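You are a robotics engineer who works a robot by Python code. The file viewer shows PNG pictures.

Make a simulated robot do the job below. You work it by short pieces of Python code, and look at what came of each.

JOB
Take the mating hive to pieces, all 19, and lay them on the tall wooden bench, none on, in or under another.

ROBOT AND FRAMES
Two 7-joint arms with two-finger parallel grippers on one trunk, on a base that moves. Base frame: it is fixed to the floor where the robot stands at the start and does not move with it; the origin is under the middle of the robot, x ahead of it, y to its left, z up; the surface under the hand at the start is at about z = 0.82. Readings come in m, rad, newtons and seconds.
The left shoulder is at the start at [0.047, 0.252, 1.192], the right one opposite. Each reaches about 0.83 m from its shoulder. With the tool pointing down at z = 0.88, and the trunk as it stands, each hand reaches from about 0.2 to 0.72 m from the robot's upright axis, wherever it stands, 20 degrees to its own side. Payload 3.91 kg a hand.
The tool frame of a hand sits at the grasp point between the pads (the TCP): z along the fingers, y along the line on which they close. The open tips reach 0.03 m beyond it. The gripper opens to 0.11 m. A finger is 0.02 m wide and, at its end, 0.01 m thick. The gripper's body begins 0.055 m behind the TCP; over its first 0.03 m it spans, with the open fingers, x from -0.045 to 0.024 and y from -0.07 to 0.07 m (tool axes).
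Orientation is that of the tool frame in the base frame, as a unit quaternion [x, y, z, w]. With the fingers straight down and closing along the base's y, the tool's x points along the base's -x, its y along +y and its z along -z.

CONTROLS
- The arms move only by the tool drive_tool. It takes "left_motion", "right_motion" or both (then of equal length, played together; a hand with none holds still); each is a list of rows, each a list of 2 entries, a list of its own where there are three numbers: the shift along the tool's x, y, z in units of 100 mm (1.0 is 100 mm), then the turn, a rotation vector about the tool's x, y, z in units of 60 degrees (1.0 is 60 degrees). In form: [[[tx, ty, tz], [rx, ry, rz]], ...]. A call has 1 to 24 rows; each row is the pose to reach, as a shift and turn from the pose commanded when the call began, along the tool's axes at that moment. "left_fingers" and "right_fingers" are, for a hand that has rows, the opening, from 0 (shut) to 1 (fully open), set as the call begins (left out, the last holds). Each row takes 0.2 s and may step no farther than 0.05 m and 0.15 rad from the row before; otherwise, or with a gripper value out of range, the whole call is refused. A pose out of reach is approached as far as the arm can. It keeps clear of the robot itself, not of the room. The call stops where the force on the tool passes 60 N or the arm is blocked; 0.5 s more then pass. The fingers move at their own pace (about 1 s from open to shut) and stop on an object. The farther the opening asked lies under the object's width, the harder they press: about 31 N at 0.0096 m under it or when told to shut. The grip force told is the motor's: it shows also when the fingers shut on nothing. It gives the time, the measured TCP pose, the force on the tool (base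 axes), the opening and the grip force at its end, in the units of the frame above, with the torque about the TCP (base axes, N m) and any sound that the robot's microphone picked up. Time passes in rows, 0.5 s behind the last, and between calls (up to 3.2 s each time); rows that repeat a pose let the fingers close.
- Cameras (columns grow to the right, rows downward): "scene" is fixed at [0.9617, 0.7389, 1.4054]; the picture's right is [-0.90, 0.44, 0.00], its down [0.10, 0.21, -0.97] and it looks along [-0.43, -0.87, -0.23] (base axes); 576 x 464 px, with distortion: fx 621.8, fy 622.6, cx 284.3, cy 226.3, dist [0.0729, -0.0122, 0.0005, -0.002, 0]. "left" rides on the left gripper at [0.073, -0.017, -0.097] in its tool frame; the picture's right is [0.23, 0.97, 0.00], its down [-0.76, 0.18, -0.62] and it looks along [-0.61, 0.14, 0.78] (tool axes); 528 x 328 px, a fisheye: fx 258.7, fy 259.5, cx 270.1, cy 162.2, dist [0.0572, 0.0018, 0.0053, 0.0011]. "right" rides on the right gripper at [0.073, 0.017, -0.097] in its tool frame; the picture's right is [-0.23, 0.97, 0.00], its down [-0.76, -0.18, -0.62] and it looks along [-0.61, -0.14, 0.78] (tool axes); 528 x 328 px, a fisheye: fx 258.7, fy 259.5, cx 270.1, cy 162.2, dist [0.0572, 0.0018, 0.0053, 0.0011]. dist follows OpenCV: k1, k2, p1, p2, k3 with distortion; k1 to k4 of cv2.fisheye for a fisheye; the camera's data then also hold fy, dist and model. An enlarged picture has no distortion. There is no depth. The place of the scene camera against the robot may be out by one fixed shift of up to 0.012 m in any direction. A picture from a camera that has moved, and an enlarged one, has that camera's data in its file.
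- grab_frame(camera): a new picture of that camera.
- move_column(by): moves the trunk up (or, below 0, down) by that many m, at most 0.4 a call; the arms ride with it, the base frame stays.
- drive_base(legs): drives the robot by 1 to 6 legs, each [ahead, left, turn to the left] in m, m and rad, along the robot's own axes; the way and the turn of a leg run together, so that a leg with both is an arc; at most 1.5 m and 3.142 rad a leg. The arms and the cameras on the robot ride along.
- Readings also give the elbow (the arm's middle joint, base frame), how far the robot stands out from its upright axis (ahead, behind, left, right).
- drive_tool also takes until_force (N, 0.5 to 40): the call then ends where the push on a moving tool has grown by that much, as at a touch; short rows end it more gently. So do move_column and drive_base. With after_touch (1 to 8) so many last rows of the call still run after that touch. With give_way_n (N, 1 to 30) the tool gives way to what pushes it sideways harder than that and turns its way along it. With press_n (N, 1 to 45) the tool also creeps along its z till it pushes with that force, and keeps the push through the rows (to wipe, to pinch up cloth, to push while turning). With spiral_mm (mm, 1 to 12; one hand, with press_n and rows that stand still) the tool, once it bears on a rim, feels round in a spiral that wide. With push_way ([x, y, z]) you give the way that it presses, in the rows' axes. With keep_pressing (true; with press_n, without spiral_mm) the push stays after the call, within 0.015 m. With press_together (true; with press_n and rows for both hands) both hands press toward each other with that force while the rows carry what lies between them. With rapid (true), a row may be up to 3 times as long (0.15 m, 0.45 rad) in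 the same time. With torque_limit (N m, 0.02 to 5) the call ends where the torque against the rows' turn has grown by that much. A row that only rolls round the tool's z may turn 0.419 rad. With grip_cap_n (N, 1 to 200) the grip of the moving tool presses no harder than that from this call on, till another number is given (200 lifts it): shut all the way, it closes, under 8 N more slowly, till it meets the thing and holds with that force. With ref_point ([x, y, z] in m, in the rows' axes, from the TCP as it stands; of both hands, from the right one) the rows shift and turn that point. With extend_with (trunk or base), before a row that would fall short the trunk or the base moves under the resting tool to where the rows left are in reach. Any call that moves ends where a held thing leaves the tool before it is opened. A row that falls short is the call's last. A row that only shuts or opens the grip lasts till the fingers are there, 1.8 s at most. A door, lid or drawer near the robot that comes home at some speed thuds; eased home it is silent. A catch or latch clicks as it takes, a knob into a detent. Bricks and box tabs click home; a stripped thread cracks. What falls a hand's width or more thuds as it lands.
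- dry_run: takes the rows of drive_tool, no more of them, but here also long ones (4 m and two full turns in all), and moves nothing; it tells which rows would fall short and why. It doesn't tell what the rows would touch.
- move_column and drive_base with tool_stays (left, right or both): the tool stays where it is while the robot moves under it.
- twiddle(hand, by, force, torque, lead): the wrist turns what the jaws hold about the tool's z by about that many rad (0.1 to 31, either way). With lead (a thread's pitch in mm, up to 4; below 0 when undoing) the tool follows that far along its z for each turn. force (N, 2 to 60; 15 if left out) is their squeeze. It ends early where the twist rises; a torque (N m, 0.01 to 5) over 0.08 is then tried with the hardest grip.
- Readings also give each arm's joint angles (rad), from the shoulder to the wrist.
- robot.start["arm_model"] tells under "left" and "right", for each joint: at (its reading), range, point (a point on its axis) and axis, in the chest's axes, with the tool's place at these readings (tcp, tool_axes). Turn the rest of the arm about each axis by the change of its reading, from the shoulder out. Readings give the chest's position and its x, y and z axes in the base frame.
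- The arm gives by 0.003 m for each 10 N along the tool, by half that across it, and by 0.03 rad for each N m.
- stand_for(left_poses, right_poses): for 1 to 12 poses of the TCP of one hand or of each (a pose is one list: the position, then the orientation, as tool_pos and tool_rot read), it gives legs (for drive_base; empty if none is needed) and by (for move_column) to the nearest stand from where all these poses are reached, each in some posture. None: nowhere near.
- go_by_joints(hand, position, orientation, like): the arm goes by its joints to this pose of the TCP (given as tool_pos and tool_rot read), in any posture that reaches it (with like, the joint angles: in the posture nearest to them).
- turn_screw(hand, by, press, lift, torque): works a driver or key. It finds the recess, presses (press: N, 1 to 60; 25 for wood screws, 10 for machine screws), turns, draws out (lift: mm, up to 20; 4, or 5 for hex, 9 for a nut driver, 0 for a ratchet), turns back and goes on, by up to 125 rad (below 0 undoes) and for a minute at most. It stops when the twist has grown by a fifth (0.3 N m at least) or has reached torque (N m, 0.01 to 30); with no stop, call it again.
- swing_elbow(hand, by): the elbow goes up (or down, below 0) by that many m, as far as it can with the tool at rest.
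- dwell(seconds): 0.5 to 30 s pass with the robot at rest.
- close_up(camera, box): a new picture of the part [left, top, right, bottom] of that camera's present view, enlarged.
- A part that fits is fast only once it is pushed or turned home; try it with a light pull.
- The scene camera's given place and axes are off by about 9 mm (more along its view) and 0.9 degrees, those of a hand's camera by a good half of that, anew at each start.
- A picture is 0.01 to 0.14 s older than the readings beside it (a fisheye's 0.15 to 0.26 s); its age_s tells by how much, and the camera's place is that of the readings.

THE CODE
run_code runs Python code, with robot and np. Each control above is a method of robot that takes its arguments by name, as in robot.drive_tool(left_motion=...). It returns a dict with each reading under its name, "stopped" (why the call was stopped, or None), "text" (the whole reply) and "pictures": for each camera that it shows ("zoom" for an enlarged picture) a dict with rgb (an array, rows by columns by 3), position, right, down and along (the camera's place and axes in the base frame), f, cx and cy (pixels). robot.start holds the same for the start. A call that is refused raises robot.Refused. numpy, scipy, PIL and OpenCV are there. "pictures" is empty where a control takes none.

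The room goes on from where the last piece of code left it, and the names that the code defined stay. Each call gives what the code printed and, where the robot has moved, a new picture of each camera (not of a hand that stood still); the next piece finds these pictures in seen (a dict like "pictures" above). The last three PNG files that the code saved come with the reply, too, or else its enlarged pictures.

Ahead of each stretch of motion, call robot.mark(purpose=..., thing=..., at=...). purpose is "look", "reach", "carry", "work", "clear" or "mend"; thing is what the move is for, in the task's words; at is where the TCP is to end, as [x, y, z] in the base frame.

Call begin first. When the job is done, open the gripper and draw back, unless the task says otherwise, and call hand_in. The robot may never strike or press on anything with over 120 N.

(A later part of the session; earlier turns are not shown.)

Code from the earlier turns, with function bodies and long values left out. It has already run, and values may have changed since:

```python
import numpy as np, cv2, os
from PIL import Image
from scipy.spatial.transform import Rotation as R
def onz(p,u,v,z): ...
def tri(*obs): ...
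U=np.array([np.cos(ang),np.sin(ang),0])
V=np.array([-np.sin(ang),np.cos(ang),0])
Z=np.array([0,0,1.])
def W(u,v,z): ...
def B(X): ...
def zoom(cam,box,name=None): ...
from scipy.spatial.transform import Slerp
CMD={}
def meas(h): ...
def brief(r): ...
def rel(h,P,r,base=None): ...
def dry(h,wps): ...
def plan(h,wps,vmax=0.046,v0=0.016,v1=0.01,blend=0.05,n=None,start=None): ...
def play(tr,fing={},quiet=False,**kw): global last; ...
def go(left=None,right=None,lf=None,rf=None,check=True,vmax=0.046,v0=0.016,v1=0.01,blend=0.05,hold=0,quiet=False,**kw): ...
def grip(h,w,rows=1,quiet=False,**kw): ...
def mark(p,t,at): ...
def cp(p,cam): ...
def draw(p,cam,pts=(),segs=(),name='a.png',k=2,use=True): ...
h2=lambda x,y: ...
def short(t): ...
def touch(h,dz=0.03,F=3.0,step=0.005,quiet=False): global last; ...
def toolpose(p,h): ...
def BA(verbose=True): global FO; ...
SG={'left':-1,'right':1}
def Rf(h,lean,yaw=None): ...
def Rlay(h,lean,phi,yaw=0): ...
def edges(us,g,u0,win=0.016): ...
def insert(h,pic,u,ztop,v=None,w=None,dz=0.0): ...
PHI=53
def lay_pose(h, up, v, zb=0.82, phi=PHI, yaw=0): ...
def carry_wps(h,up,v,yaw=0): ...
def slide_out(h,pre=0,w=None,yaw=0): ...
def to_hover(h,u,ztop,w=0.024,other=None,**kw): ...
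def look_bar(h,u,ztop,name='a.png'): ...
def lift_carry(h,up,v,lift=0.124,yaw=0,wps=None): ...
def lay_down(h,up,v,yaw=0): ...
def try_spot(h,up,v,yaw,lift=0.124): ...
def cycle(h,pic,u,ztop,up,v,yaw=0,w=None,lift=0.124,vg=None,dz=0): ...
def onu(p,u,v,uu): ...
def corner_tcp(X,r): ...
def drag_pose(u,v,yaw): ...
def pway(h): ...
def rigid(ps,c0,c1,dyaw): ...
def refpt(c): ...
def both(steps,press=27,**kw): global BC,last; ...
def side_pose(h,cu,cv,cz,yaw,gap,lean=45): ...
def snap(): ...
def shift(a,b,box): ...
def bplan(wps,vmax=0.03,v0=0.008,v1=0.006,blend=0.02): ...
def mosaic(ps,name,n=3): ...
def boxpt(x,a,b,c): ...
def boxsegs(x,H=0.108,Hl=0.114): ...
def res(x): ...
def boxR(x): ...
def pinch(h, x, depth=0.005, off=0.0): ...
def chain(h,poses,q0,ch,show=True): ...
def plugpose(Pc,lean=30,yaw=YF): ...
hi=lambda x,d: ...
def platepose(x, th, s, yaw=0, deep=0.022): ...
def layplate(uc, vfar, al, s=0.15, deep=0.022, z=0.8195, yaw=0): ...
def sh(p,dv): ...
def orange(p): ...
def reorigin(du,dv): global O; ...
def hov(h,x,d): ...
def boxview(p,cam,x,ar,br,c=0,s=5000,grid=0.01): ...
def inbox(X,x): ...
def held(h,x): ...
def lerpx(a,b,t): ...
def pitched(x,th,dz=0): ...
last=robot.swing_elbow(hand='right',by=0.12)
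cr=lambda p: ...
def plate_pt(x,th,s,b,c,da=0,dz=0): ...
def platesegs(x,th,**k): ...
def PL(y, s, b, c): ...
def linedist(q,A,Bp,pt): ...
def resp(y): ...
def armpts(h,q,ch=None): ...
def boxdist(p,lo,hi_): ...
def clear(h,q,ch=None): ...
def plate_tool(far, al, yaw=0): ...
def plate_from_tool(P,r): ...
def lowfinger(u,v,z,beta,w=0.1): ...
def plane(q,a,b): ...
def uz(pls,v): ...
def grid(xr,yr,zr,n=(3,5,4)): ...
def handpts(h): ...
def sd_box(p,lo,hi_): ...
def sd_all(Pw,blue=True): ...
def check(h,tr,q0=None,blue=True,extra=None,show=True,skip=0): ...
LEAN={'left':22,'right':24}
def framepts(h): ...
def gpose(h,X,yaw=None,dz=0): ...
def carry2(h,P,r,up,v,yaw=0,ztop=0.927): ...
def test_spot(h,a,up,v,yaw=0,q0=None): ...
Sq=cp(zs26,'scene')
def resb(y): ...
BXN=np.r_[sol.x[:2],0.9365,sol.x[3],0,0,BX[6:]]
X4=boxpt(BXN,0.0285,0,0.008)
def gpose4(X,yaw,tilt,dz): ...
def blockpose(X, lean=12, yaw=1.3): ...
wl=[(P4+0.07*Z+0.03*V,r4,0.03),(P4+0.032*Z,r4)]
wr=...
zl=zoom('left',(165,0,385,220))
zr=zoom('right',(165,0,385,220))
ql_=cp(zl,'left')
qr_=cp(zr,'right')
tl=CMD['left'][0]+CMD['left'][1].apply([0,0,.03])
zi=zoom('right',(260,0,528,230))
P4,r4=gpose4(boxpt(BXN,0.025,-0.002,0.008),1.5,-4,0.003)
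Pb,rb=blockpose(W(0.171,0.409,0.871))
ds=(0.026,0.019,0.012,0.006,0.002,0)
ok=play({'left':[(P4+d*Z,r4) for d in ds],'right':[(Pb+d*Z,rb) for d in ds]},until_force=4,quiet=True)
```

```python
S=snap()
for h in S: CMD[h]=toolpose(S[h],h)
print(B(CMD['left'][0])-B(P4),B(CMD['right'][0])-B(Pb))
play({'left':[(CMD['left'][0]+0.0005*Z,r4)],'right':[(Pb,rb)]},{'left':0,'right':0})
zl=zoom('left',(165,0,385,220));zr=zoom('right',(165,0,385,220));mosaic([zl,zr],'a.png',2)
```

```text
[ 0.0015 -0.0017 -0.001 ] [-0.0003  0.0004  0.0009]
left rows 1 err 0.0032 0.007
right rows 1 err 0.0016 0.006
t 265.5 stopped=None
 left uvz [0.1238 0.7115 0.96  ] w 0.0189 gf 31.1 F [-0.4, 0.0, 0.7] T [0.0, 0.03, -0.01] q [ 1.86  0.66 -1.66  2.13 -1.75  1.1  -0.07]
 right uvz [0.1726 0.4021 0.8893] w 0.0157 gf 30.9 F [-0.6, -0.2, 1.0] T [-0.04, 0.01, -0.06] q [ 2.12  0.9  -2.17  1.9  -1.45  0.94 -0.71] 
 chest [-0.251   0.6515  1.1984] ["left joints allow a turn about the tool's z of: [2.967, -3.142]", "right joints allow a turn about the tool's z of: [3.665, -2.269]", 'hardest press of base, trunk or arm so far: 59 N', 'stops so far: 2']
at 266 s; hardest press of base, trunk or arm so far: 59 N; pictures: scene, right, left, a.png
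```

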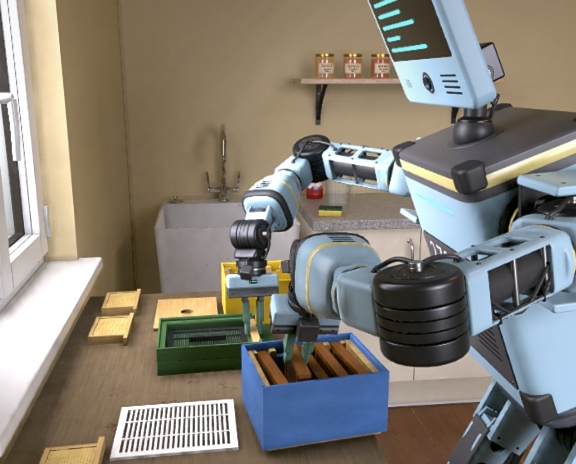

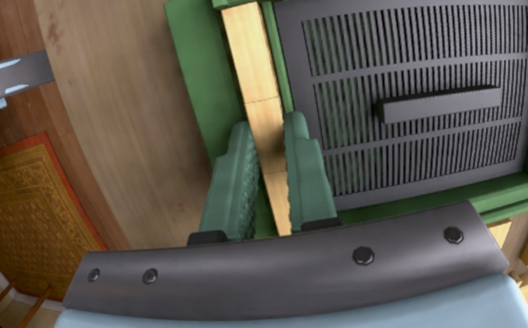

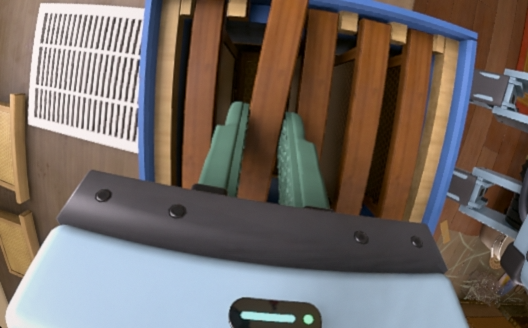

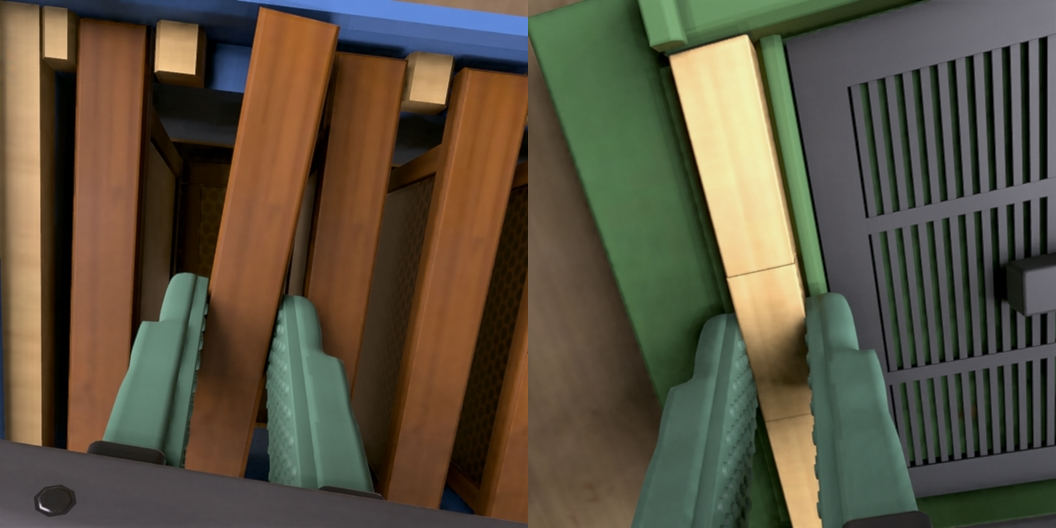

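```python
def carry3(h,P,r,up,v,yaw=0,ztop=0.927,first=None):
    top=(first[0] if first else P)+0*Z;top=np.r_[top[:2],P[2]+1.046-ztop];rt=first[1] if first else r;b=B(top)
    if h=='left': mid=(W(b[0]+0.5*(up-0.1-b[0]),min(0.70+0.85*(v-0.70),0.9),b[2]-0.004),Rlay(h,LEAN[h],16,4+yaw*.4),0.06)
    else: mid=(W(0.28,0.61,b[2]-0.002),Rlay(h,LEAN[h],16,4+yaw*.4),0.06)
    return ([first+(0.01,)] if first else [])+[(top,rt,0.014),mid,lay_pose(h,up-0.012,v,0.895,48,yaw)+(0.04,),lay_pose(h,up,v,0.831,PHI,yaw)]
P,r=CMD['left'];SP=(0.508,1.18,12)
wl=carry3('left',P,r,*SP,ztop=0.9445-0.003,first=gpose('left',boxpt(BXN,0.0335,0,0.035),dz=0.003))
Pb2,rb2=blockpose(W(0.066,0.39,0.8415),yaw=0)
wr=[(Pb+0.038*Z,rb,0.008),(Pb2+0.06*Z+0.012*U,rb2,0.02),(Pb2+0.005*Z,rb2)]
tl=plan('left',wl,v0=0.006,v1=0.007);tr=plan('right',wr,v0=0.006,v1=0.007,n=len(tl))
check('left',tl,extra=framepts('left'),skip=6);check('right',tr)
mark('carry','frame of the mating hive',wl[-1][0])
go(left=wl,right=wr,v0=0.006,v1=0.007)
zl=zoom('left',(100,0,428,328));zr=zoom('right',(165,0,385,220));mosaic([zl,zr],'a.png',2)
```

```text
left 20 rows, ik err 0.000 margin 0.40 elbow [-0.01  1.12  1.08] ['load/bench 0.012@19']
right 20 rows, ik err 0.000 margin 0.26 elbow [-0.07  0.11  1.2 ] []
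left rows 20 err 0.0013 0.008
right rows 20 err 0.0004 0.008
t 270.5 stopped=None
 left uvz [0.4332 1.1709 0.8998] w 0.0190 gf 31.3 F [-0.6, -0.3, -1.3] T [0.0, 0.02, -0.04] q [ 1.43  0.82 -1.13  0.67 -1.05  0.55 -2.26]
 right uvz [0.0662 0.3839 0.8652] w 0.0157 gf 31.2 F [0.4, -0.1, -0.4] T [0.01, 0.01, -0.01] q [ 2.02  1.16 -2.17  2.24 -1.78  0.96 -0.49] 
 chest [-0.2497  0.6516  1.1967] ["left joints allow a turn about the tool's z of: [0.698, -5.934]", "right joints allow a turn about the tool's z of: [3.491, -2.443]", 'hardest press of base, trunk or arm so far: 59 N', 'stops so far: 2']
at 271 s; hardest press of base, trunk or arm so far: 59 N; pictures: scene, right, left, a.png
```

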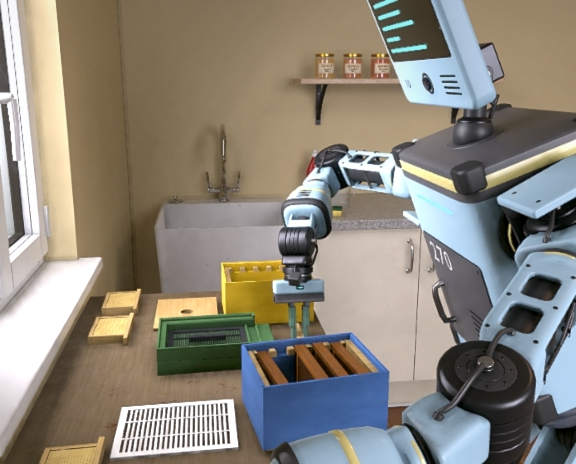

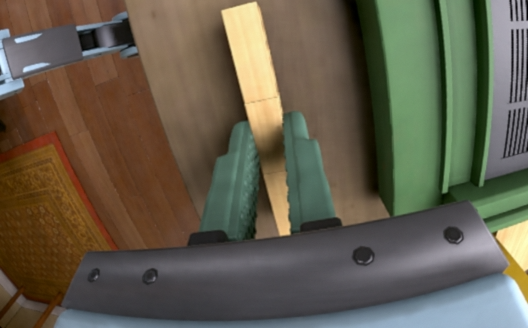

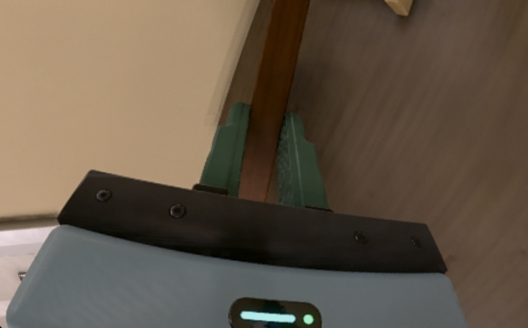

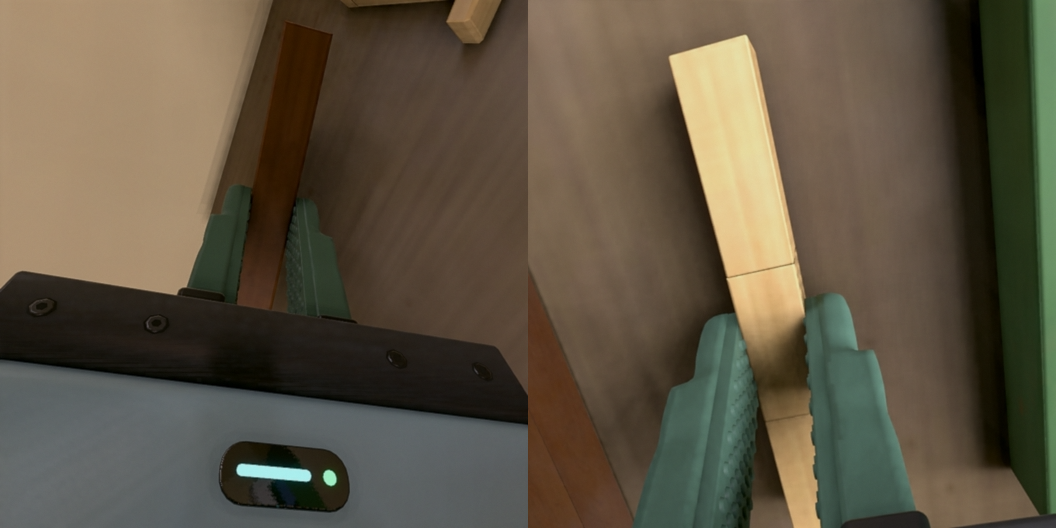

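```python
q=cp(zl,'left');print('neighbour lug',[np.round(B(onz(q,*a,z)),3) for a,z in (((448,22),.8385),((463,26),.8385),((464,42),.8195),((481,43),.8195))],'body corner',np.round(B(onz(q,350,7,.8195)),3))
CMD['left']=toolpose(zl,'left');CMD['right']=toolpose(zr,'right')
mark('carry','entrance block of the mating hive',Pb2)
a=touch('right',0.012,3,step=0.003,quiet=True);print('block touch at',B(meas('right')[0])-B(Pb2))
mark('carry','frame of the mating hive',lay_pose('left',*SP[:2],yaw=SP[2])[0])
b=touch('left',0.02,3,step=0.004,quiet=True);print('frame touch at',B(meas('left')[0])-B(lay_pose('left',*SP[:2],yaw=SP[2])[0]))
```

```text
neighbour lug [array([0.442, 1.068, 0.838]), array([0.435, 1.069, 0.838]), array([0.442, 1.068, 0.82 ]), array([0.435, 1.068, 0.82 ])] body corner [0.52  1.058 0.82 ]
block touch at [ 0.0018 -0.0015  0.001 ]
frame touch at [-0.0012 -0.0015  0.0017]
at 273 s; hardest press of base, trunk or arm so far: 59 N; pictures: scene, right, left
```

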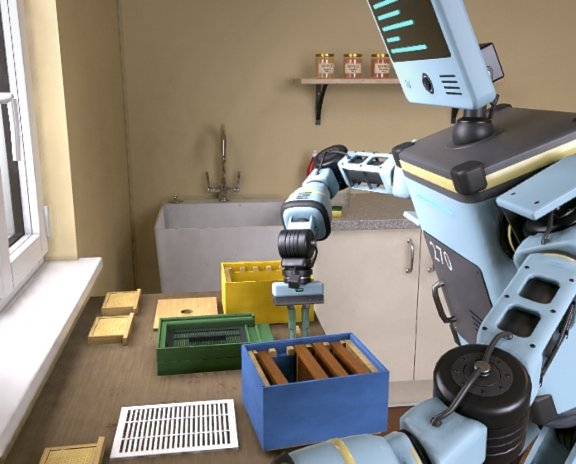

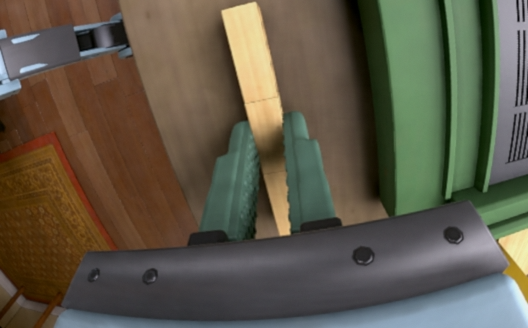

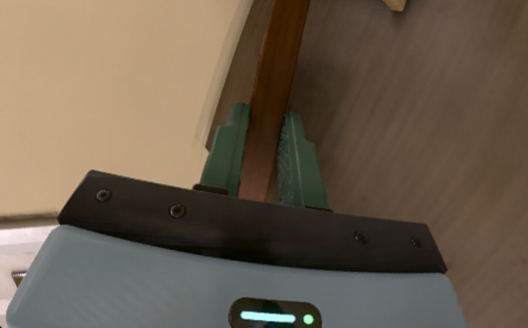

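```python
def release_rows(h,P,r,yaw=0,dphi=0,pre=4,w=0.096):
    Q=R.from_euler('z',yaw,degrees=True);Ub=Q.apply(U);Vb=Q.apply(V)
    y=r.apply([0,1,0]);nl=np.array([0,1,0])*(1 if y[2]<0 else -1);tl=np.array([0,0,0.03])+nl*(w/2+0.005);T_=P+r.apply(tl)
    rows=[(P,r)]*pre
    for (a,b),f in zip(((.004,-.0005),(.009,-.001),(.015,-.001),(.024,.004),(.036,.02)),(.3,.6,.85,1,1)):
        rr=R.from_rotvec(np.radians(dphi*f)*Vb)*r;rows.append((T_-a*Ub+b*Z-rr.apply(tl),rr))
    return rows
def test2(h,a,up,v,yaw=0,dphi=0):
    P,r=gpose(h,boxpt(BXN,a,0,-0.01));st=(P,r)
    q=check(h,plan(h,[(W(0.09,0.69+0.13*-SG[h],1.03),r),(P+0.08*Z,r),st]),show=False)
    wp=carry3(h,P,r,up,v,yaw);tr=plan(h,wp,v0=0.006,v1=0.007,start=st)
    q=check(h,tr,q,extra=framepts(h),skip=5)
    rr=release_rows(h,*lay_pose(h,up,v,0.82,PHI,yaw),yaw,dphi,pre=1);check(h,rr,q)
    return short(dry(h,[(W(0.09,0.69+0.13*-SG[h],1.03),r),(P+0.08*Z,r),st]+[w[:2] for w in wp]+[lay_pose(h,up+0.004,v,0.812,yaw=yaw)]+rr))
for h,a,up,v,yaw,dp in (('right',0,0.54,0.60,0,0),('right',0,0.535,0.60,0,5),('right',0,0.55,0.425,0,0),('right',0,0.54,0.425,0,8),('left',0.068,0.413,1.035,3,10),('left',-0.034,0.427,0.865,0,0),('left',-0.067,0.328,0.875,0,0),('left',-0.067,0.328,0.875,0,10)):
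    print('---',h,a,up,v,yaw,dp);print(test2(h,a,up,v,yaw,dp))
```

```text
--- right 0 0.54 0.6 0 0
right 16 rows, ik err 0.000 margin 0.54 elbow [0.09 0.35 1.12] ['load/bench 0.012@15', 'load/sill 0.020@12', 'load/blue 0.021@5']
right 6 rows, ik err 0.000 margin 0.37 elbow [0.08 0.31 1.11] ['hand/floor 0.028@3']
OK
--- right 0 0.535 0.6 0 5
right 16 rows, ik err 0.000 margin 0.54 elbow [0.09 0.34 1.12] ['load/bench 0.012@15', 'load/blue 0.021@5', 'load/sill 0.025@12']
right 6 rows, ik err 0.000 margin 0.56 elbow [0.09 0.32 1.14] ['hand/floor 0.028@0']
OK
--- right 0 0.55 0.425 0 0
right 18 rows, ik err 0.000 margin 0.54 elbow [0.05 0.25 1.1 ] ['hand/floor 0.004@17', 'load/sill 0.008@14', 'load/bench 0.012@17', 'load/blue 0.021@5']
right 6 rows, ik err 0.000 margin 0.71 elbow [0.04 0.22 1.14] ['hand/floor -0.012@4']
OK
--- right 0 0.54 0.425 0 8
right 18 rows, ik err 0.000 margin 0.54 elbow [0.05 0.24 1.11] ['hand/floor -0.000@17', 'load/bench 0.012@17', 'load/sill 0.018@14', 'load/blue 0.021@6']
right 6 rows, ik err 0.000 margin 0.82 elbow [0.05 0.22 1.13] ['hand/floor -0.009@4']
OK
--- left 0.068 0.413 1.035 3 10
left 16 rows, ik err 0.000 margin 0.53 elbow [-0.08  1.19  1.13] ['load/bench 0.012@15', 'hand/roof 0.017@15', 'load/blue 0.020@5']
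left 6 rows, ik err 0.000 margin 0.91 elbow [-0.08  1.2   1.14] ['hand/roof 0.010@0']
OK
--- left -0.034 0.427 0.865 0 0
left 16 rows, ik err 0.000 margin 0.20 elbow [-0.01  1.14  1.09] ['load/bench 0.012@15', 'load/blue 0.018@7']
left 6 rows, ik err 0.000 margin 0.21 elbow [-0.03  1.16  1.09] []
OK
--- left -0.067 0.328 0.875 0 0
left 15 rows, ik err 0.004 margin 0.00 elbow [-0.07  1.18  1.1 ] ['load/blue 0.003@8', 'load/bench 0.012@14']
left 6 rows, ik err 0.008 margin 0.00 elbow [-0.1   1.19  1.09] ['wrist/roof 0.024@3', 'hand/roof 0.026@1', 'forearm/roof 0.027@0', 'hand/blue 0.029@0']
OK
--- left -0.067 0.328 0.875 0 10
left 15 rows, ik err 0.004 margin 0.00 elbow [-0.07  1.18  1.1 ] ['load/blue 0.003@8', 'load/bench 0.012@14']
left 6 rows, ik err 0.008 margin 0.00 elbow [-0.07  1.19  1.12] ['wrist/roof 0.026@0', 'forearm/roof 0.027@0', 'hand/roof 0.027@0', 'hand/blue 0.029@0']
OK
at 273 s; hardest press of base, trunk or arm so far: 59 N; pictures: scene
```

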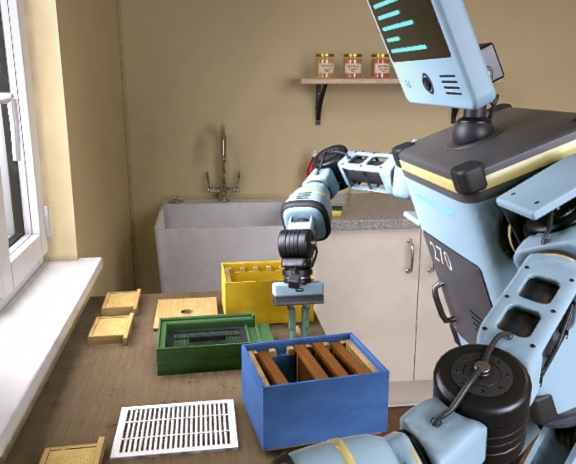

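```python
rl=release_rows('left',*CMD['left'],yaw=SP[2])
P,r=CMD['right'];Pg,rg=gpose('right',boxpt(BXN,0.0,0,-0.012))
rr=[(P,r)]*2+plan('right',[(P+0.05*Z,r,0.03),(W(0.08,0.47,0.99),Rf('right',18,4))],v0=0.008,v1=0.03,n=len(rl)-2)
check('left',rl);check('right',rr)
mark('clear','frame of the mating hive',rl[-1][0])
if play({'left':rl,'right':rr},{'left':0.096,'right':0.028},quiet=True):
    f1=zoom('left',(0,0,528,328))
    wl=[(W(0.33,1.1,1.0),Rlay('left',22,35,10),0.06),(W(0.2,0.93,1.05),Rf('left',22))]
    wr=[(Pg+0.075*Z-0.03*V,rg,0.03),(Pg+0.034*Z,rg)]
    check('left',plan('left',wl));check('right',plan('right',wr))
    mark('reach','frame of the mating hive',Pg)
    go(left=wl,right=wr,lf=0.026,rf=0.026,v0=0.025,v1=0.008)
    zr=zoom('right',(165,0,385,220));draw(f1,'left',name='a.png');Image.fromarray(boxview(zr,'right',BXN,(-0.11,0.11),(-0.1,0.1),c=-0.010,s=4500)).save('b.png')
    CMD['right']=toolpose(zr,'right');print('tip',np.round(inbox(CMD['right'][0]+CMD['right'][1].apply([0,0,.03]),BXN),4))
```

```text
left 9 rows, ik err 0.000 margin 0.62 elbow [-0.05  1.17  1.1 ] []
right 9 rows, ik err 0.000 margin 0.20 elbow [-0.03  0.13  1.23] []
left 10 rows, ik err 0.000 margin 0.64 elbow [-0.05  1.19  1.2 ] []
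right 8 rows, ik err 0.000 margin 0.22 elbow [0.09 0.32 1.23] []
left rows 10 err 0.0013 0.008
right rows 10 err 0.0017 0.003
t 279.0 stopped=None
 left uvz [0.2008 0.9299 1.0489] w 0.0255 gf 0.1 F [-0.2, -0.5, -1.1] T [-0.01, -0.01, 0.02] q [ 1.94  1.1  -1.47  1.84 -1.29  1.38 -0.71]
 right uvz [0.0972 0.6931 0.972 ] w 0.0255 gf 0.1 F [-0.1, 0.1, -0.7] T [-0.03, 0.0, 0.06] q [ 2.08  0.32 -1.86  1.97 -1.49  0.88 -0.1 ] 
 chest [-0.2502  0.6507  1.1972] ["left joints allow a turn about the tool's z of: [2.269, -3.665]", "right joints allow a turn about the tool's z of: [3.142, -2.793]", 'hardest press of base, trunk or arm so far: 59 N', 'stops so far: 2']
tip [-0.0028  0.0034  0.0068]
at 279 s; hardest press of base, trunk or arm so far: 59 N; pictures: scene, right, left, a.png, b.png
```

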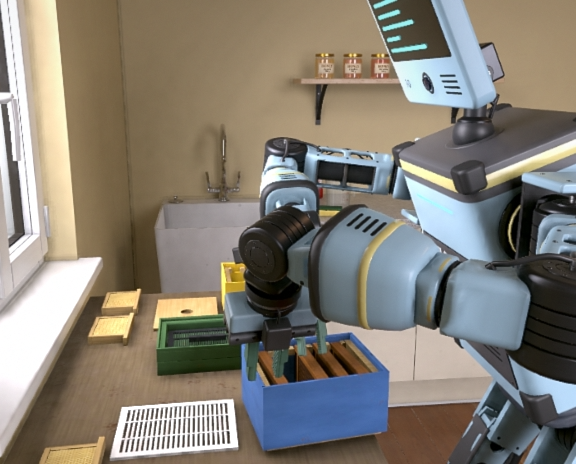

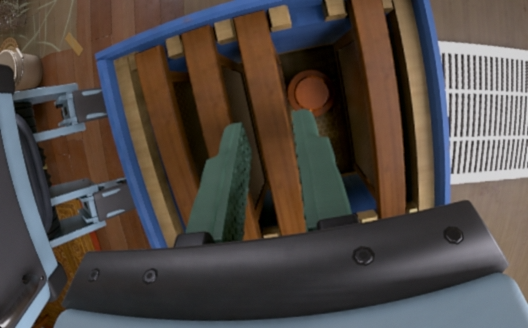

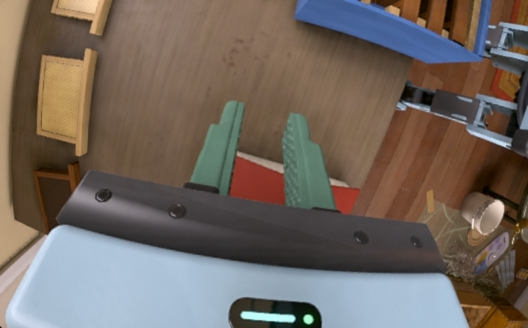

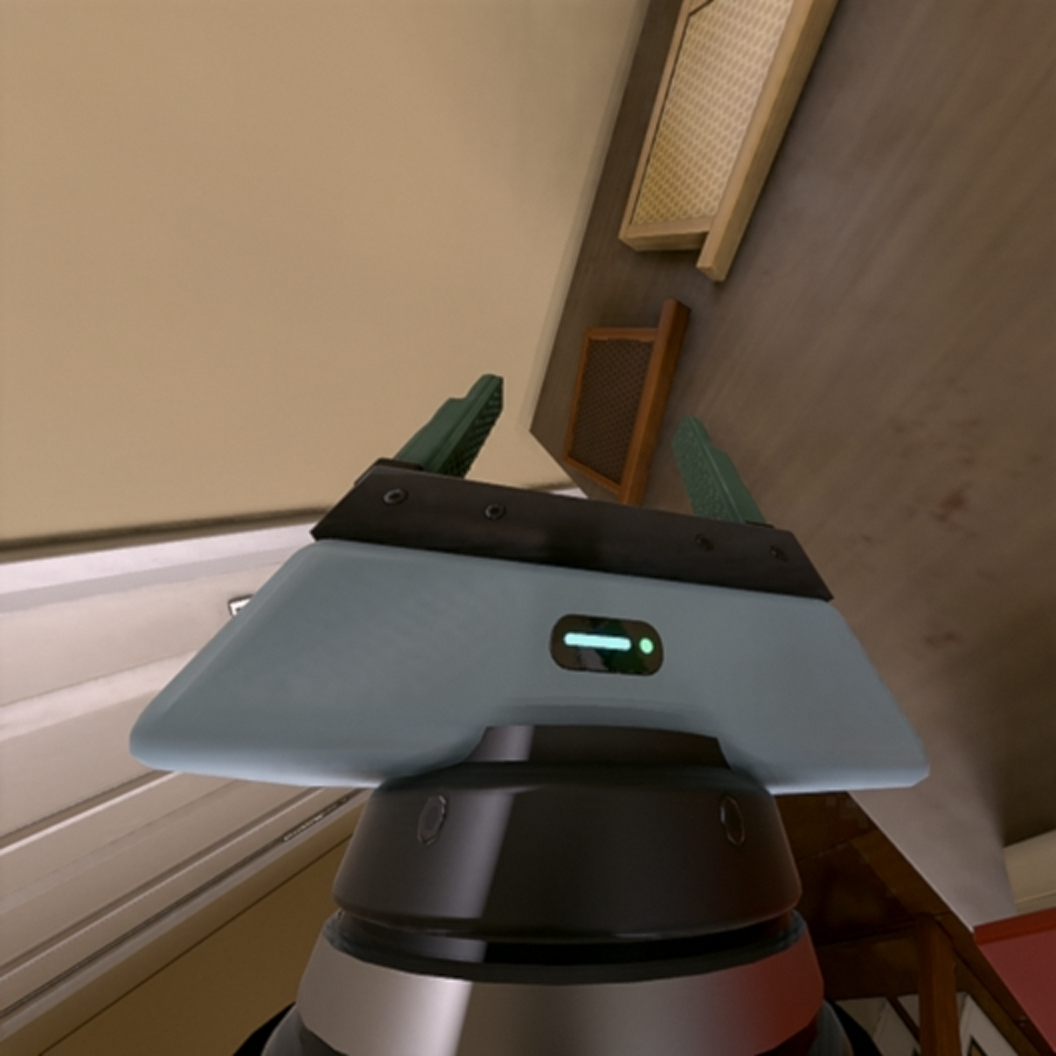

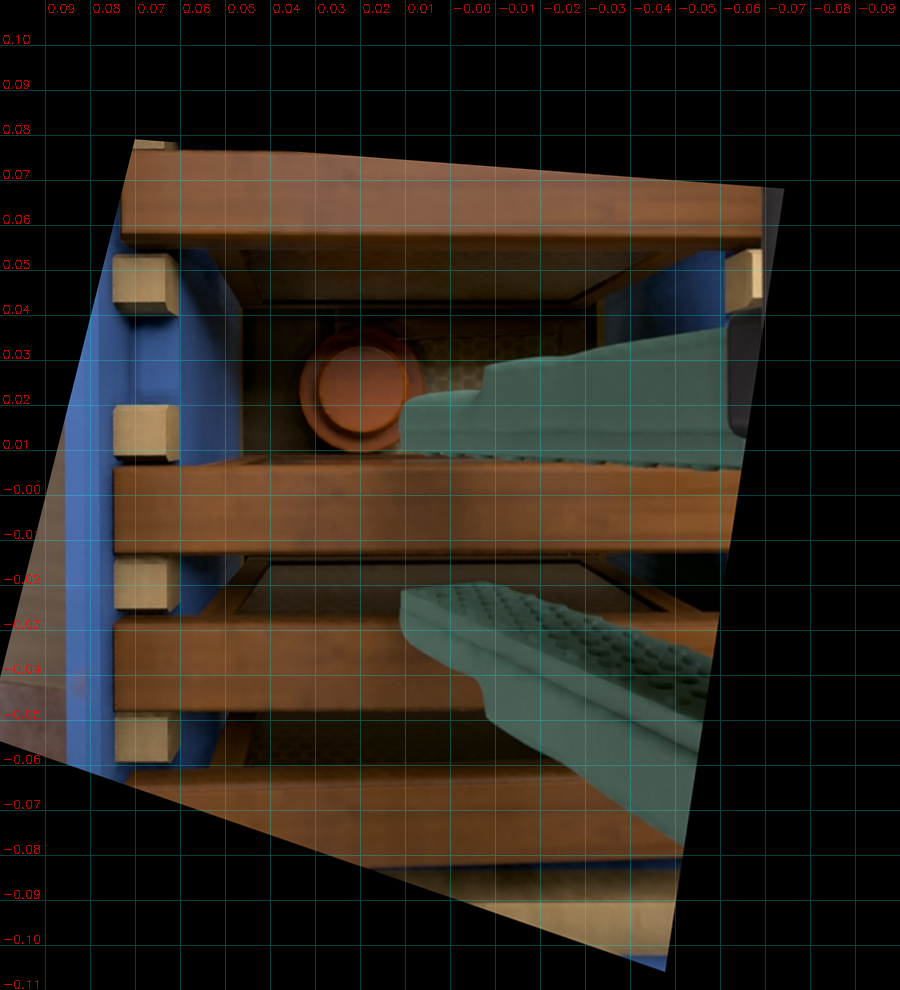

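```python
def insert2(h,a,c,b=0.0,drift=0.0,F=4,w=None,yaw=None):
    Pg,rg=gpose(h,boxpt(BXN,a,b,c),yaw);ea=boxR(BXN).apply([1,0,0])
    d0=CMD[h][0][2]-Pg[2];ds=[d for d in (0.035,0.027,0.021,0.016,0.011,0.007,0.003,0) if d<d0-0.003]
    mark('reach','frame of the mating hive',Pg)
    f=lambda d:drift*np.clip((0.017-d)/0.010,0,1)
    ok=play({h:[(Pg+Z*d+ea*f(d),rg) for d in ds]},{h:w} if w else {},until_force=F,quiet=True)
    if not ok: print('short by',meas(h)[0][2]-Pg[2])
    return ok
if insert2('right',-0.0018,-0.008):
    grip('right',0)
zr=zoom('right',(165,0,385,220),'a.png')
```

```text
right rows 1 err 0.0020 0.003
t 281.3 stopped=None
 left uvz [0.2008 0.9299 1.049 ] w 0.0255 gf 0.1 F [0.2, -0.2, -0.2] T [0.03, 0.01, 0.04] q [ 1.94  1.1  -1.47  1.84 -1.29  1.38 -0.71]
 right uvz [0.0986 0.6935 0.9432] w 0.0191 gf 31.1 F [-1.4, 0.1, 0.7] T [0.02, 0.01, 0.0] q [ 2.03  0.31 -1.9   1.94 -1.55  0.85 -0.1 ] 
 chest [-0.2503  0.6507  1.1972] ["right joints allow a turn about the tool's z of: [3.142, -2.793]", 'hardest press of base, trunk or arm so far: 59 N', 'stops so far: 2']
at 281 s; hardest press of base, trunk or arm so far: 59 N; pictures: scene, right, a.png
```

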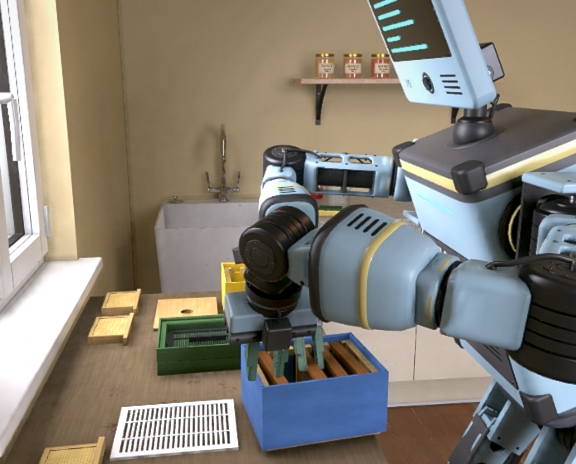

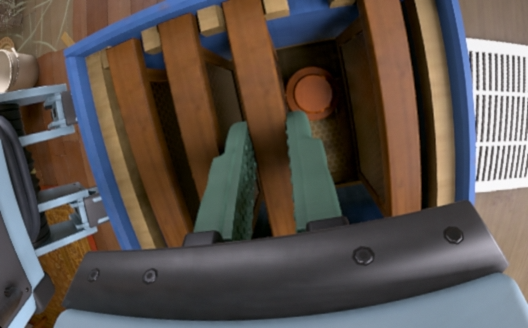

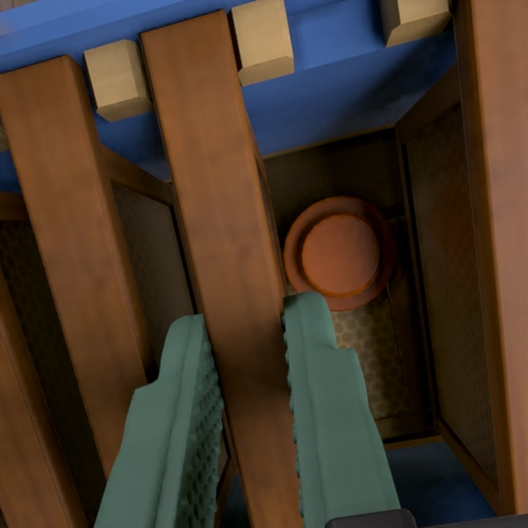

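```python
SP=(0.535,0.60,0);P,r=CMD['right']
tr=plan('right',carry3('right',P,r,*SP,ztop=0.9285),v0=0.006,v1=0.007)
Pg,rg=gpose('left',boxpt(BXN,0.0675,0,-0.011))
tl=plan('left',[(Pg+0.07*Z+0.03*V,rg,0.03),(Pg+0.034*Z,rg)],v1=0.008)
tl=[CMD['left']]*(len(tr)-len(tl))+tl
check('right',tr,extra=framepts('right'),skip=5);check('left',tl)
t=robot.dry_run(left_motion=[rel('left',*x) for x in tl],right_motion=[rel('right',*x) for x in tr])['text'];print(t)
mark('carry','frame of the mating hive',tr[-1][0])
if 'every row' in t and play({'left':tl,'right':tr},{'left':0.0228},quiet=True):
    b=touch('right',0.02,3,step=0.004,quiet=True);print(b,'frame touch at',B(meas('right')[0])-B(lay_pose('right',*SP[:2],yaw=SP[2])[0]),last['right_width'])
    zl=zoom('left',(165,0,385,220));Image.fromarray(boxview(zl,'left',BXN,(0.03,0.12),(-0.1,0.1),c=-0.0115,s=6000)).save('a.png');draw(zl,'left',name='b.png')
    CMD['left']=toolpose(zl,'left');print('tip',np.round(inbox(CMD['left'][0]+CMD['left'][1].apply([0,0,.03]),BXN),4))
```

```text
right 16 rows, ik err 0.000 margin 0.54 elbow [0.09 0.34 1.11] ['load/bench 0.012@15', 'load/blue 0.021@5', 'load/sill 0.025@12']
left 16 rows, ik err 0.000 margin 0.51 elbow [0.05 1.08 1.17] []
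every row is in reach
True frame touch at [0.002  0.0026 0.0013] 0.0191
tip [ 0.0693 -0.002   0.0083]
at 286 s; hardest press of base, trunk or arm so far: 59 N; pictures: scene, right, left, a.png, b.png
```

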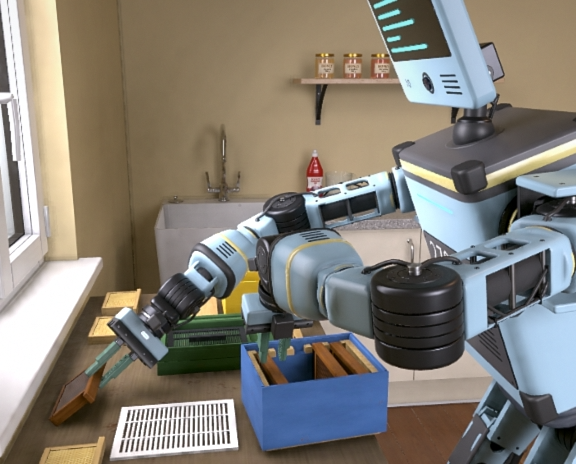

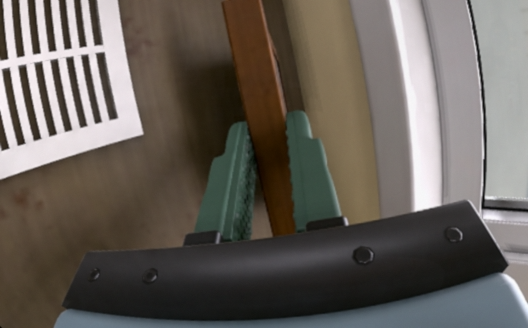

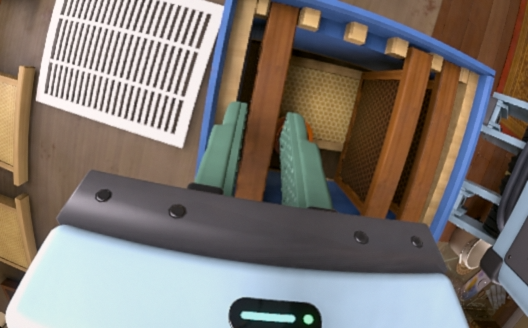

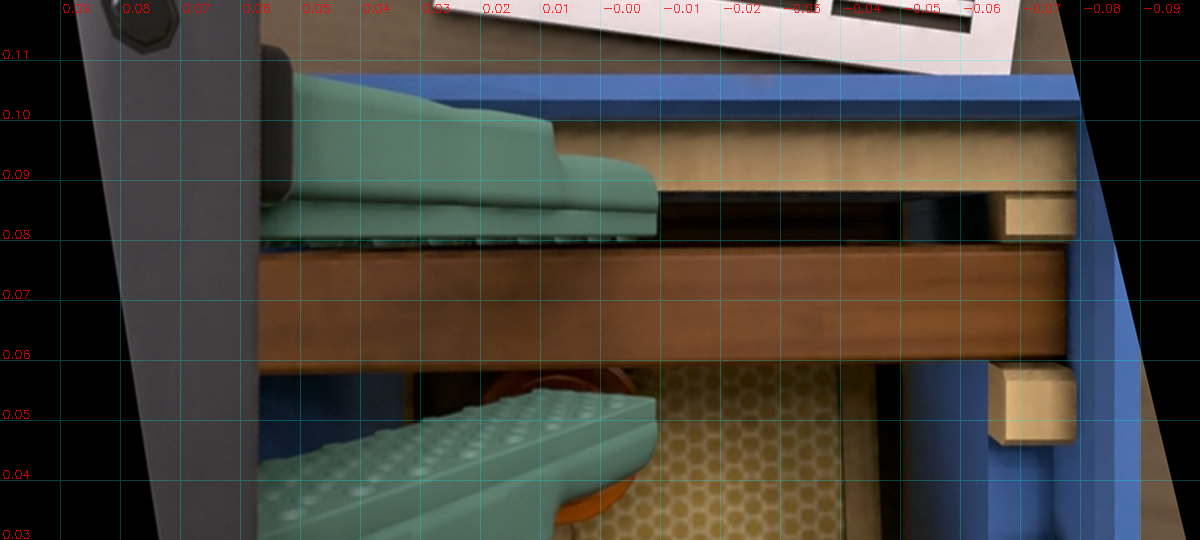

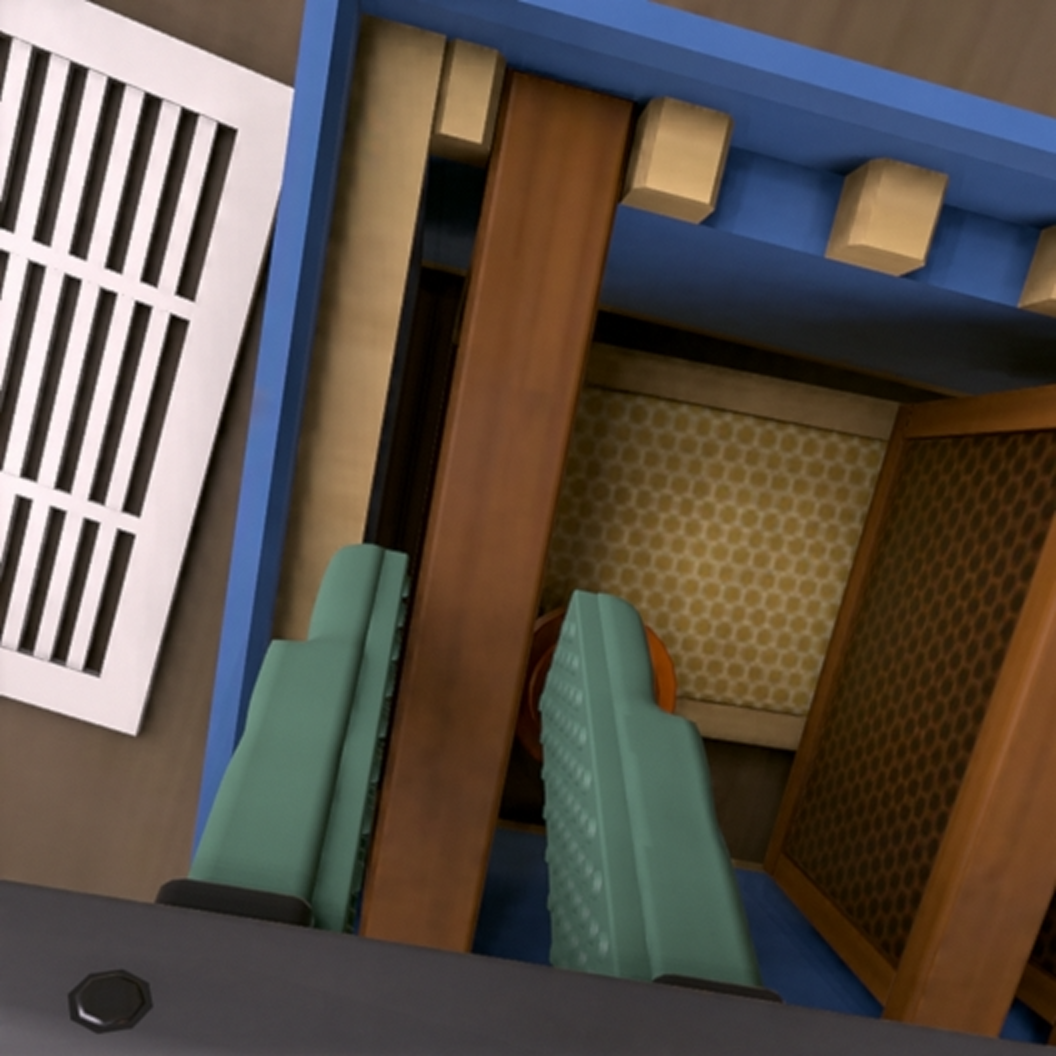

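```python
rr=release_rows('right',*CMD['right'],yaw=0,dphi=5)
rr+=[(rr[-1][0]+0.03*Z-0.02*U,rr[-1][1])]
check('right',rr)
mark('clear','frame of the mating hive',rr[-1][0])
play({'right':rr},{'right':0.096},quiet=True)
CMD['left']=toolpose(robot.grab_frame(camera='left')['pictures']['left'],'left')
print('tip',np.round(inbox(CMD['left'][0]+CMD['left'][1].apply([0,0,.03]),BXN),4))
ok=insert2('left',0.0678,-0.011,b=0.002,drift=-0.0015,F=9,yaw=7.8);brief(last)
zl=zoom('left',(205,50,345,190),'a.png');tp=toolpose(zl,'left');print('tip',np.round(inbox(tp[0]+tp[1].apply([0,0,.03]),BXN),4))
```

```text
right 10 rows, ik err 0.000 margin 0.58 elbow [0.08 0.3  1.15] []
tip [ 0.0693 -0.0019  0.0082]
left rows 7 err 0.0164 0.006
t 291.3 stopped=stopped in row 6 (left hand): the force on the tool changed by as much as was asked; the commanded pose now lies on the row's line, as far along as the tool got
 left uvz [0.1619 0.7203 0.9559] w 0.0228 gf 0.2 F [0.7, -0.1, -0.6] T [0.01, -0.03, 0.01] q [ 1.8   0.65 -1.6   1.98 -1.67  1.13 -0.12]
 right uvz [0.4103 0.5954 0.9351] w 0.0962 gf 0.0 F [0.4, 0.1, -0.2] T [0.02, -0.03, 0.0] q [ 1.79  0.39 -1.77  1.31 -2.3   0.51 -0.37] 
 chest [-0.2504  0.6508  1.1973] ["left joints allow a turn about the tool's z of: [2.793, -3.142]", 'hardest press of base, trunk or arm so far: 59 N', 'stops so far: 2', "stopped in row 6 (left hand): the force on the tool changed by as much as was asked; the commanded pose now lies on the row's line, as far along as the tool got"]
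short by 0.016392730981380832
t 291.3 stopped=stopped in row 6 (left hand): the force on the tool changed by as much as was asked; the commanded pose now lies on the row's line, as far along as the tool got
 left uvz [0.1619 0.7203 0.9559] w 0.0228 gf 0.2 F [0.7, -0.1, -0.6] T [0.01, -0.03, 0.01] q [ 1.8   0.65 -1.6   1.98 -1.67  1.13 -0.12]
 right uvz [0.4103 0.5954 0.9351] w 0.0962 gf 0.0 F [0.4, 0.1, -0.2] T [0.02, -0.03, 0.0] q [ 1.79  0.39 -1.77  1.31 -2.3   0.51 -0.37] 
 chest [-0.2504  0.6508  1.1973] ["left joints allow a turn about the tool's z of: [2.793, -3.142]", 'hardest press of base, trunk or arm so far: 59 N', 'stops so far: 2', "stopped in row 6 (left hand): the force on the tool changed by as much as was asked; the commanded pose now lies on the row's line, as far along as the tool got"]
tip [ 0.067  -0.0001 -0.0076]
at 291 s; hardest press of base, trunk or arm so far: 59 N; pictures: scene, right, left, a.png
```

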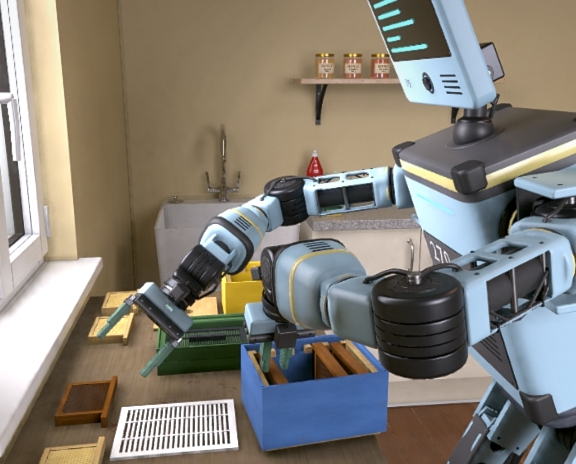

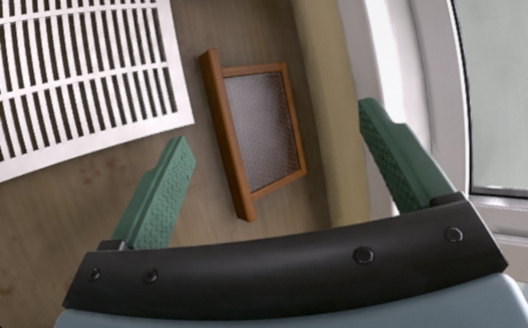

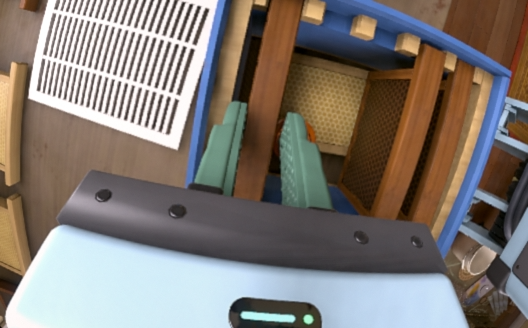

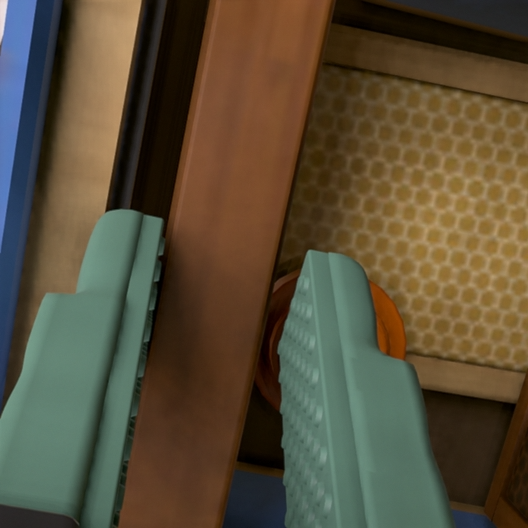

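```python
CMD['left']=tp;ea=boxR(BXN).apply([1,0,0]);Pg,rg=gpose('left',boxpt(BXN,0.0670,0.002,-0.011),7.8)
rows=[(Pg+d*Z+a*ea,rg) for d,a in ((0.0175,0.0022),(0.015,0.0022),(0.012,0.002),(0.008,0.001),(0.004,0.0),(0,0))]
mark('reach','frame of the mating hive',Pg)
ok=play({'left':rows},until_force=9)
zl=zoom('left',(205,50,345,190),'a.png');tp=toolpose(zl,'left');print('tip',np.round(inbox(tp[0]+tp[1].apply([0,0,.03]),BXN),4))
```

```text
left rows 6 err 0.0171 0.003
t 292.7 stopped=stopped in row 4 (left hand): the force on the tool changed by as much as was asked; the commanded pose now lies on the row's line, as far along as the tool got
 left uvz [0.1656 0.7186 0.9564] w 0.0228 gf 0.5 F [0.9, 0.3, 0.1] T [0.01, -0.02, 0.02] q [ 1.8   0.64 -1.59  1.96 -1.66  1.14 -0.13]
 right uvz [0.4103 0.5954 0.9355] w 0.0962 gf 0.0 F [-1.1, 0.3, -0.2] T [0.04, -0.01, 0.0] q [ 1.79  0.4  -1.76  1.31 -2.3   0.51 -0.37] 
 chest [-0.2505  0.6507  1.1973] ["left joints allow a turn about the tool's z of: [2.793, -3.142]", 'hardest press of base, trunk or arm so far: 59 N', 'stops so far: 2', "stopped in row 4 (left hand): the force on the tool changed by as much as was asked; the commanded pose now lies on the row's line, as far along as the tool got"]
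tip [ 0.0693 -0.0031 -0.0079]
at 293 s; hardest press of base, trunk or arm so far: 59 N; pictures: scene, a.png
```

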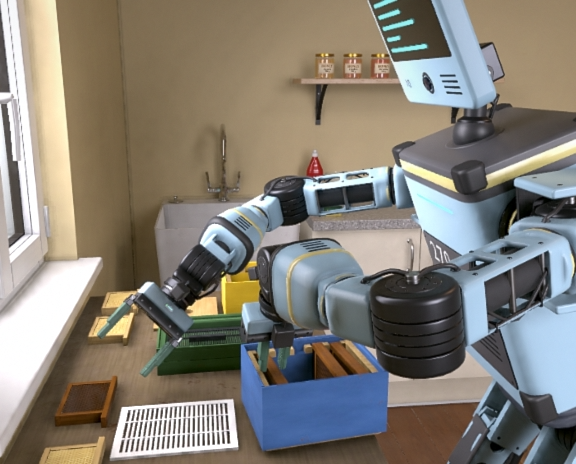

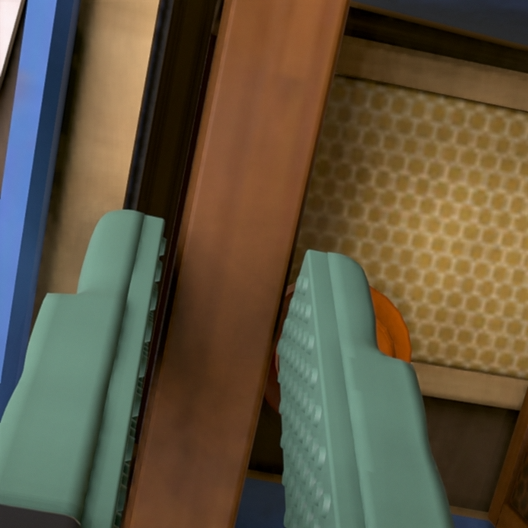

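```python
def wedge_pose(h,side,av,cv,tau,w,b=0.002,yaw=7.6):
    # pose with the ledge-side finger's lowest pad vertex at (av,cv) in the box frame; side=+1 rear ledge, -1 front ledge
    Rb=boxR(BXN);r=R.from_rotvec(-side*np.radians(tau)*Rb.apply([0,1,0]))*Rf(h,LEAN[h],yaw)
    sy=np.sign(r.apply([0,1,0])@Rb.apply([side,0,0]));vt=np.array([-0.01,sy*w/2,0.03])
    return boxpt(BXN,av,b-SG[h]*0.006,cv)-r.apply(vt),r
CMD['left']=tp
r=tp[1];sy=np.sign(r.apply([0,1,0])@ea);print('vertex now',np.round(inbox(tp[0]+r.apply([-0.01,sy*0.0114,0.03]),BXN),4))
Pw,rw=wedge_pose('left',1,0.0805,-0.01,14,0.028);print('outer vertex',np.round(inbox(Pw+rw.apply([-0.01,sy*0.024,0.03]),BXN),4),'other pad',np.round(inbox(Pw+rw.apply([-0.01,-sy*0.014,0.03]),BXN),4))
rows=[wedge_pose('left',1,0.0805,-0.009,7,0.0254),wedge_pose('left',1,0.0805,-0.009,14,0.028),wedge_pose('left',1,0.0805,-0.011,14,0.028)]
check('left',rows)
if play({'left':rows},{'left':0.028},quiet=True):
    rows=[wedge_pose('left',1,a,c,t,0.028) for a,c,t in ((0.0800,-0.0135,14),(0.0785,-0.0148,14),(0.0774,-0.016,13),(0.0774,-0.018,10),(0.0776,-0.021,6),(0.0778,-0.0245,2),(0.0778,-0.028,0))]
    play({'left':rows},until_force=14)
zl=zoom('left',(205,50,345,190),'a.png');tp=toolpose(zl,'left');print('vertex',np.round(inbox(tp[0]+tp[1].apply([-0.01,sy*0.014,0.03]),BXN),4))
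```

```text
vertex now [ 0.0806  0.0063 -0.0117]
outer vertex [ 0.0902  0.0081 -0.0076] other pad [ 0.0533  0.0078 -0.0168]
left 3 rows, ik err 0.000 margin 0.38 elbow [0.05 1.09 1.15] []
left rows 7 err 0.0105 0.169
t 295.2 stopped=stopped in row 6 (left hand): the force on the tool changed by as much as was asked; the commanded pose now lies on the row's line, as far along as the tool got
 left uvz [0.1563 0.7196 0.95  ] w 0.0280 gf 0.1 F [-1.2, -0.1, 0.2] T [-0.02, 0.04, -0.01] q [ 1.79  0.67 -1.62  2.09 -1.91  1.11  0.  ]
 right uvz [0.4102 0.5955 0.9371] w 0.0962 gf 0.0 F [0.4, -0.2, -0.8] T [-0.01, 0.01, 0.01] q [ 1.79  0.4  -1.76  1.31 -2.3   0.51 -0.37] 
 chest [-0.252   0.6508  1.1983] ["left joints allow a turn about the tool's z of: [3.142, -3.142]", 'hardest press of base, trunk or arm so far: 59 N', 'stops so far: 2', "stopped in row 6 (left hand): the force on the tool changed by as much as was asked; the commanded pose now lies on the row's line, as far along as the tool got"]
vertex [ 0.0791  0.0076 -0.0143]
at 295 s; hardest press of base, trunk or arm so far: 59 N; pictures: scene, left, a.png
```

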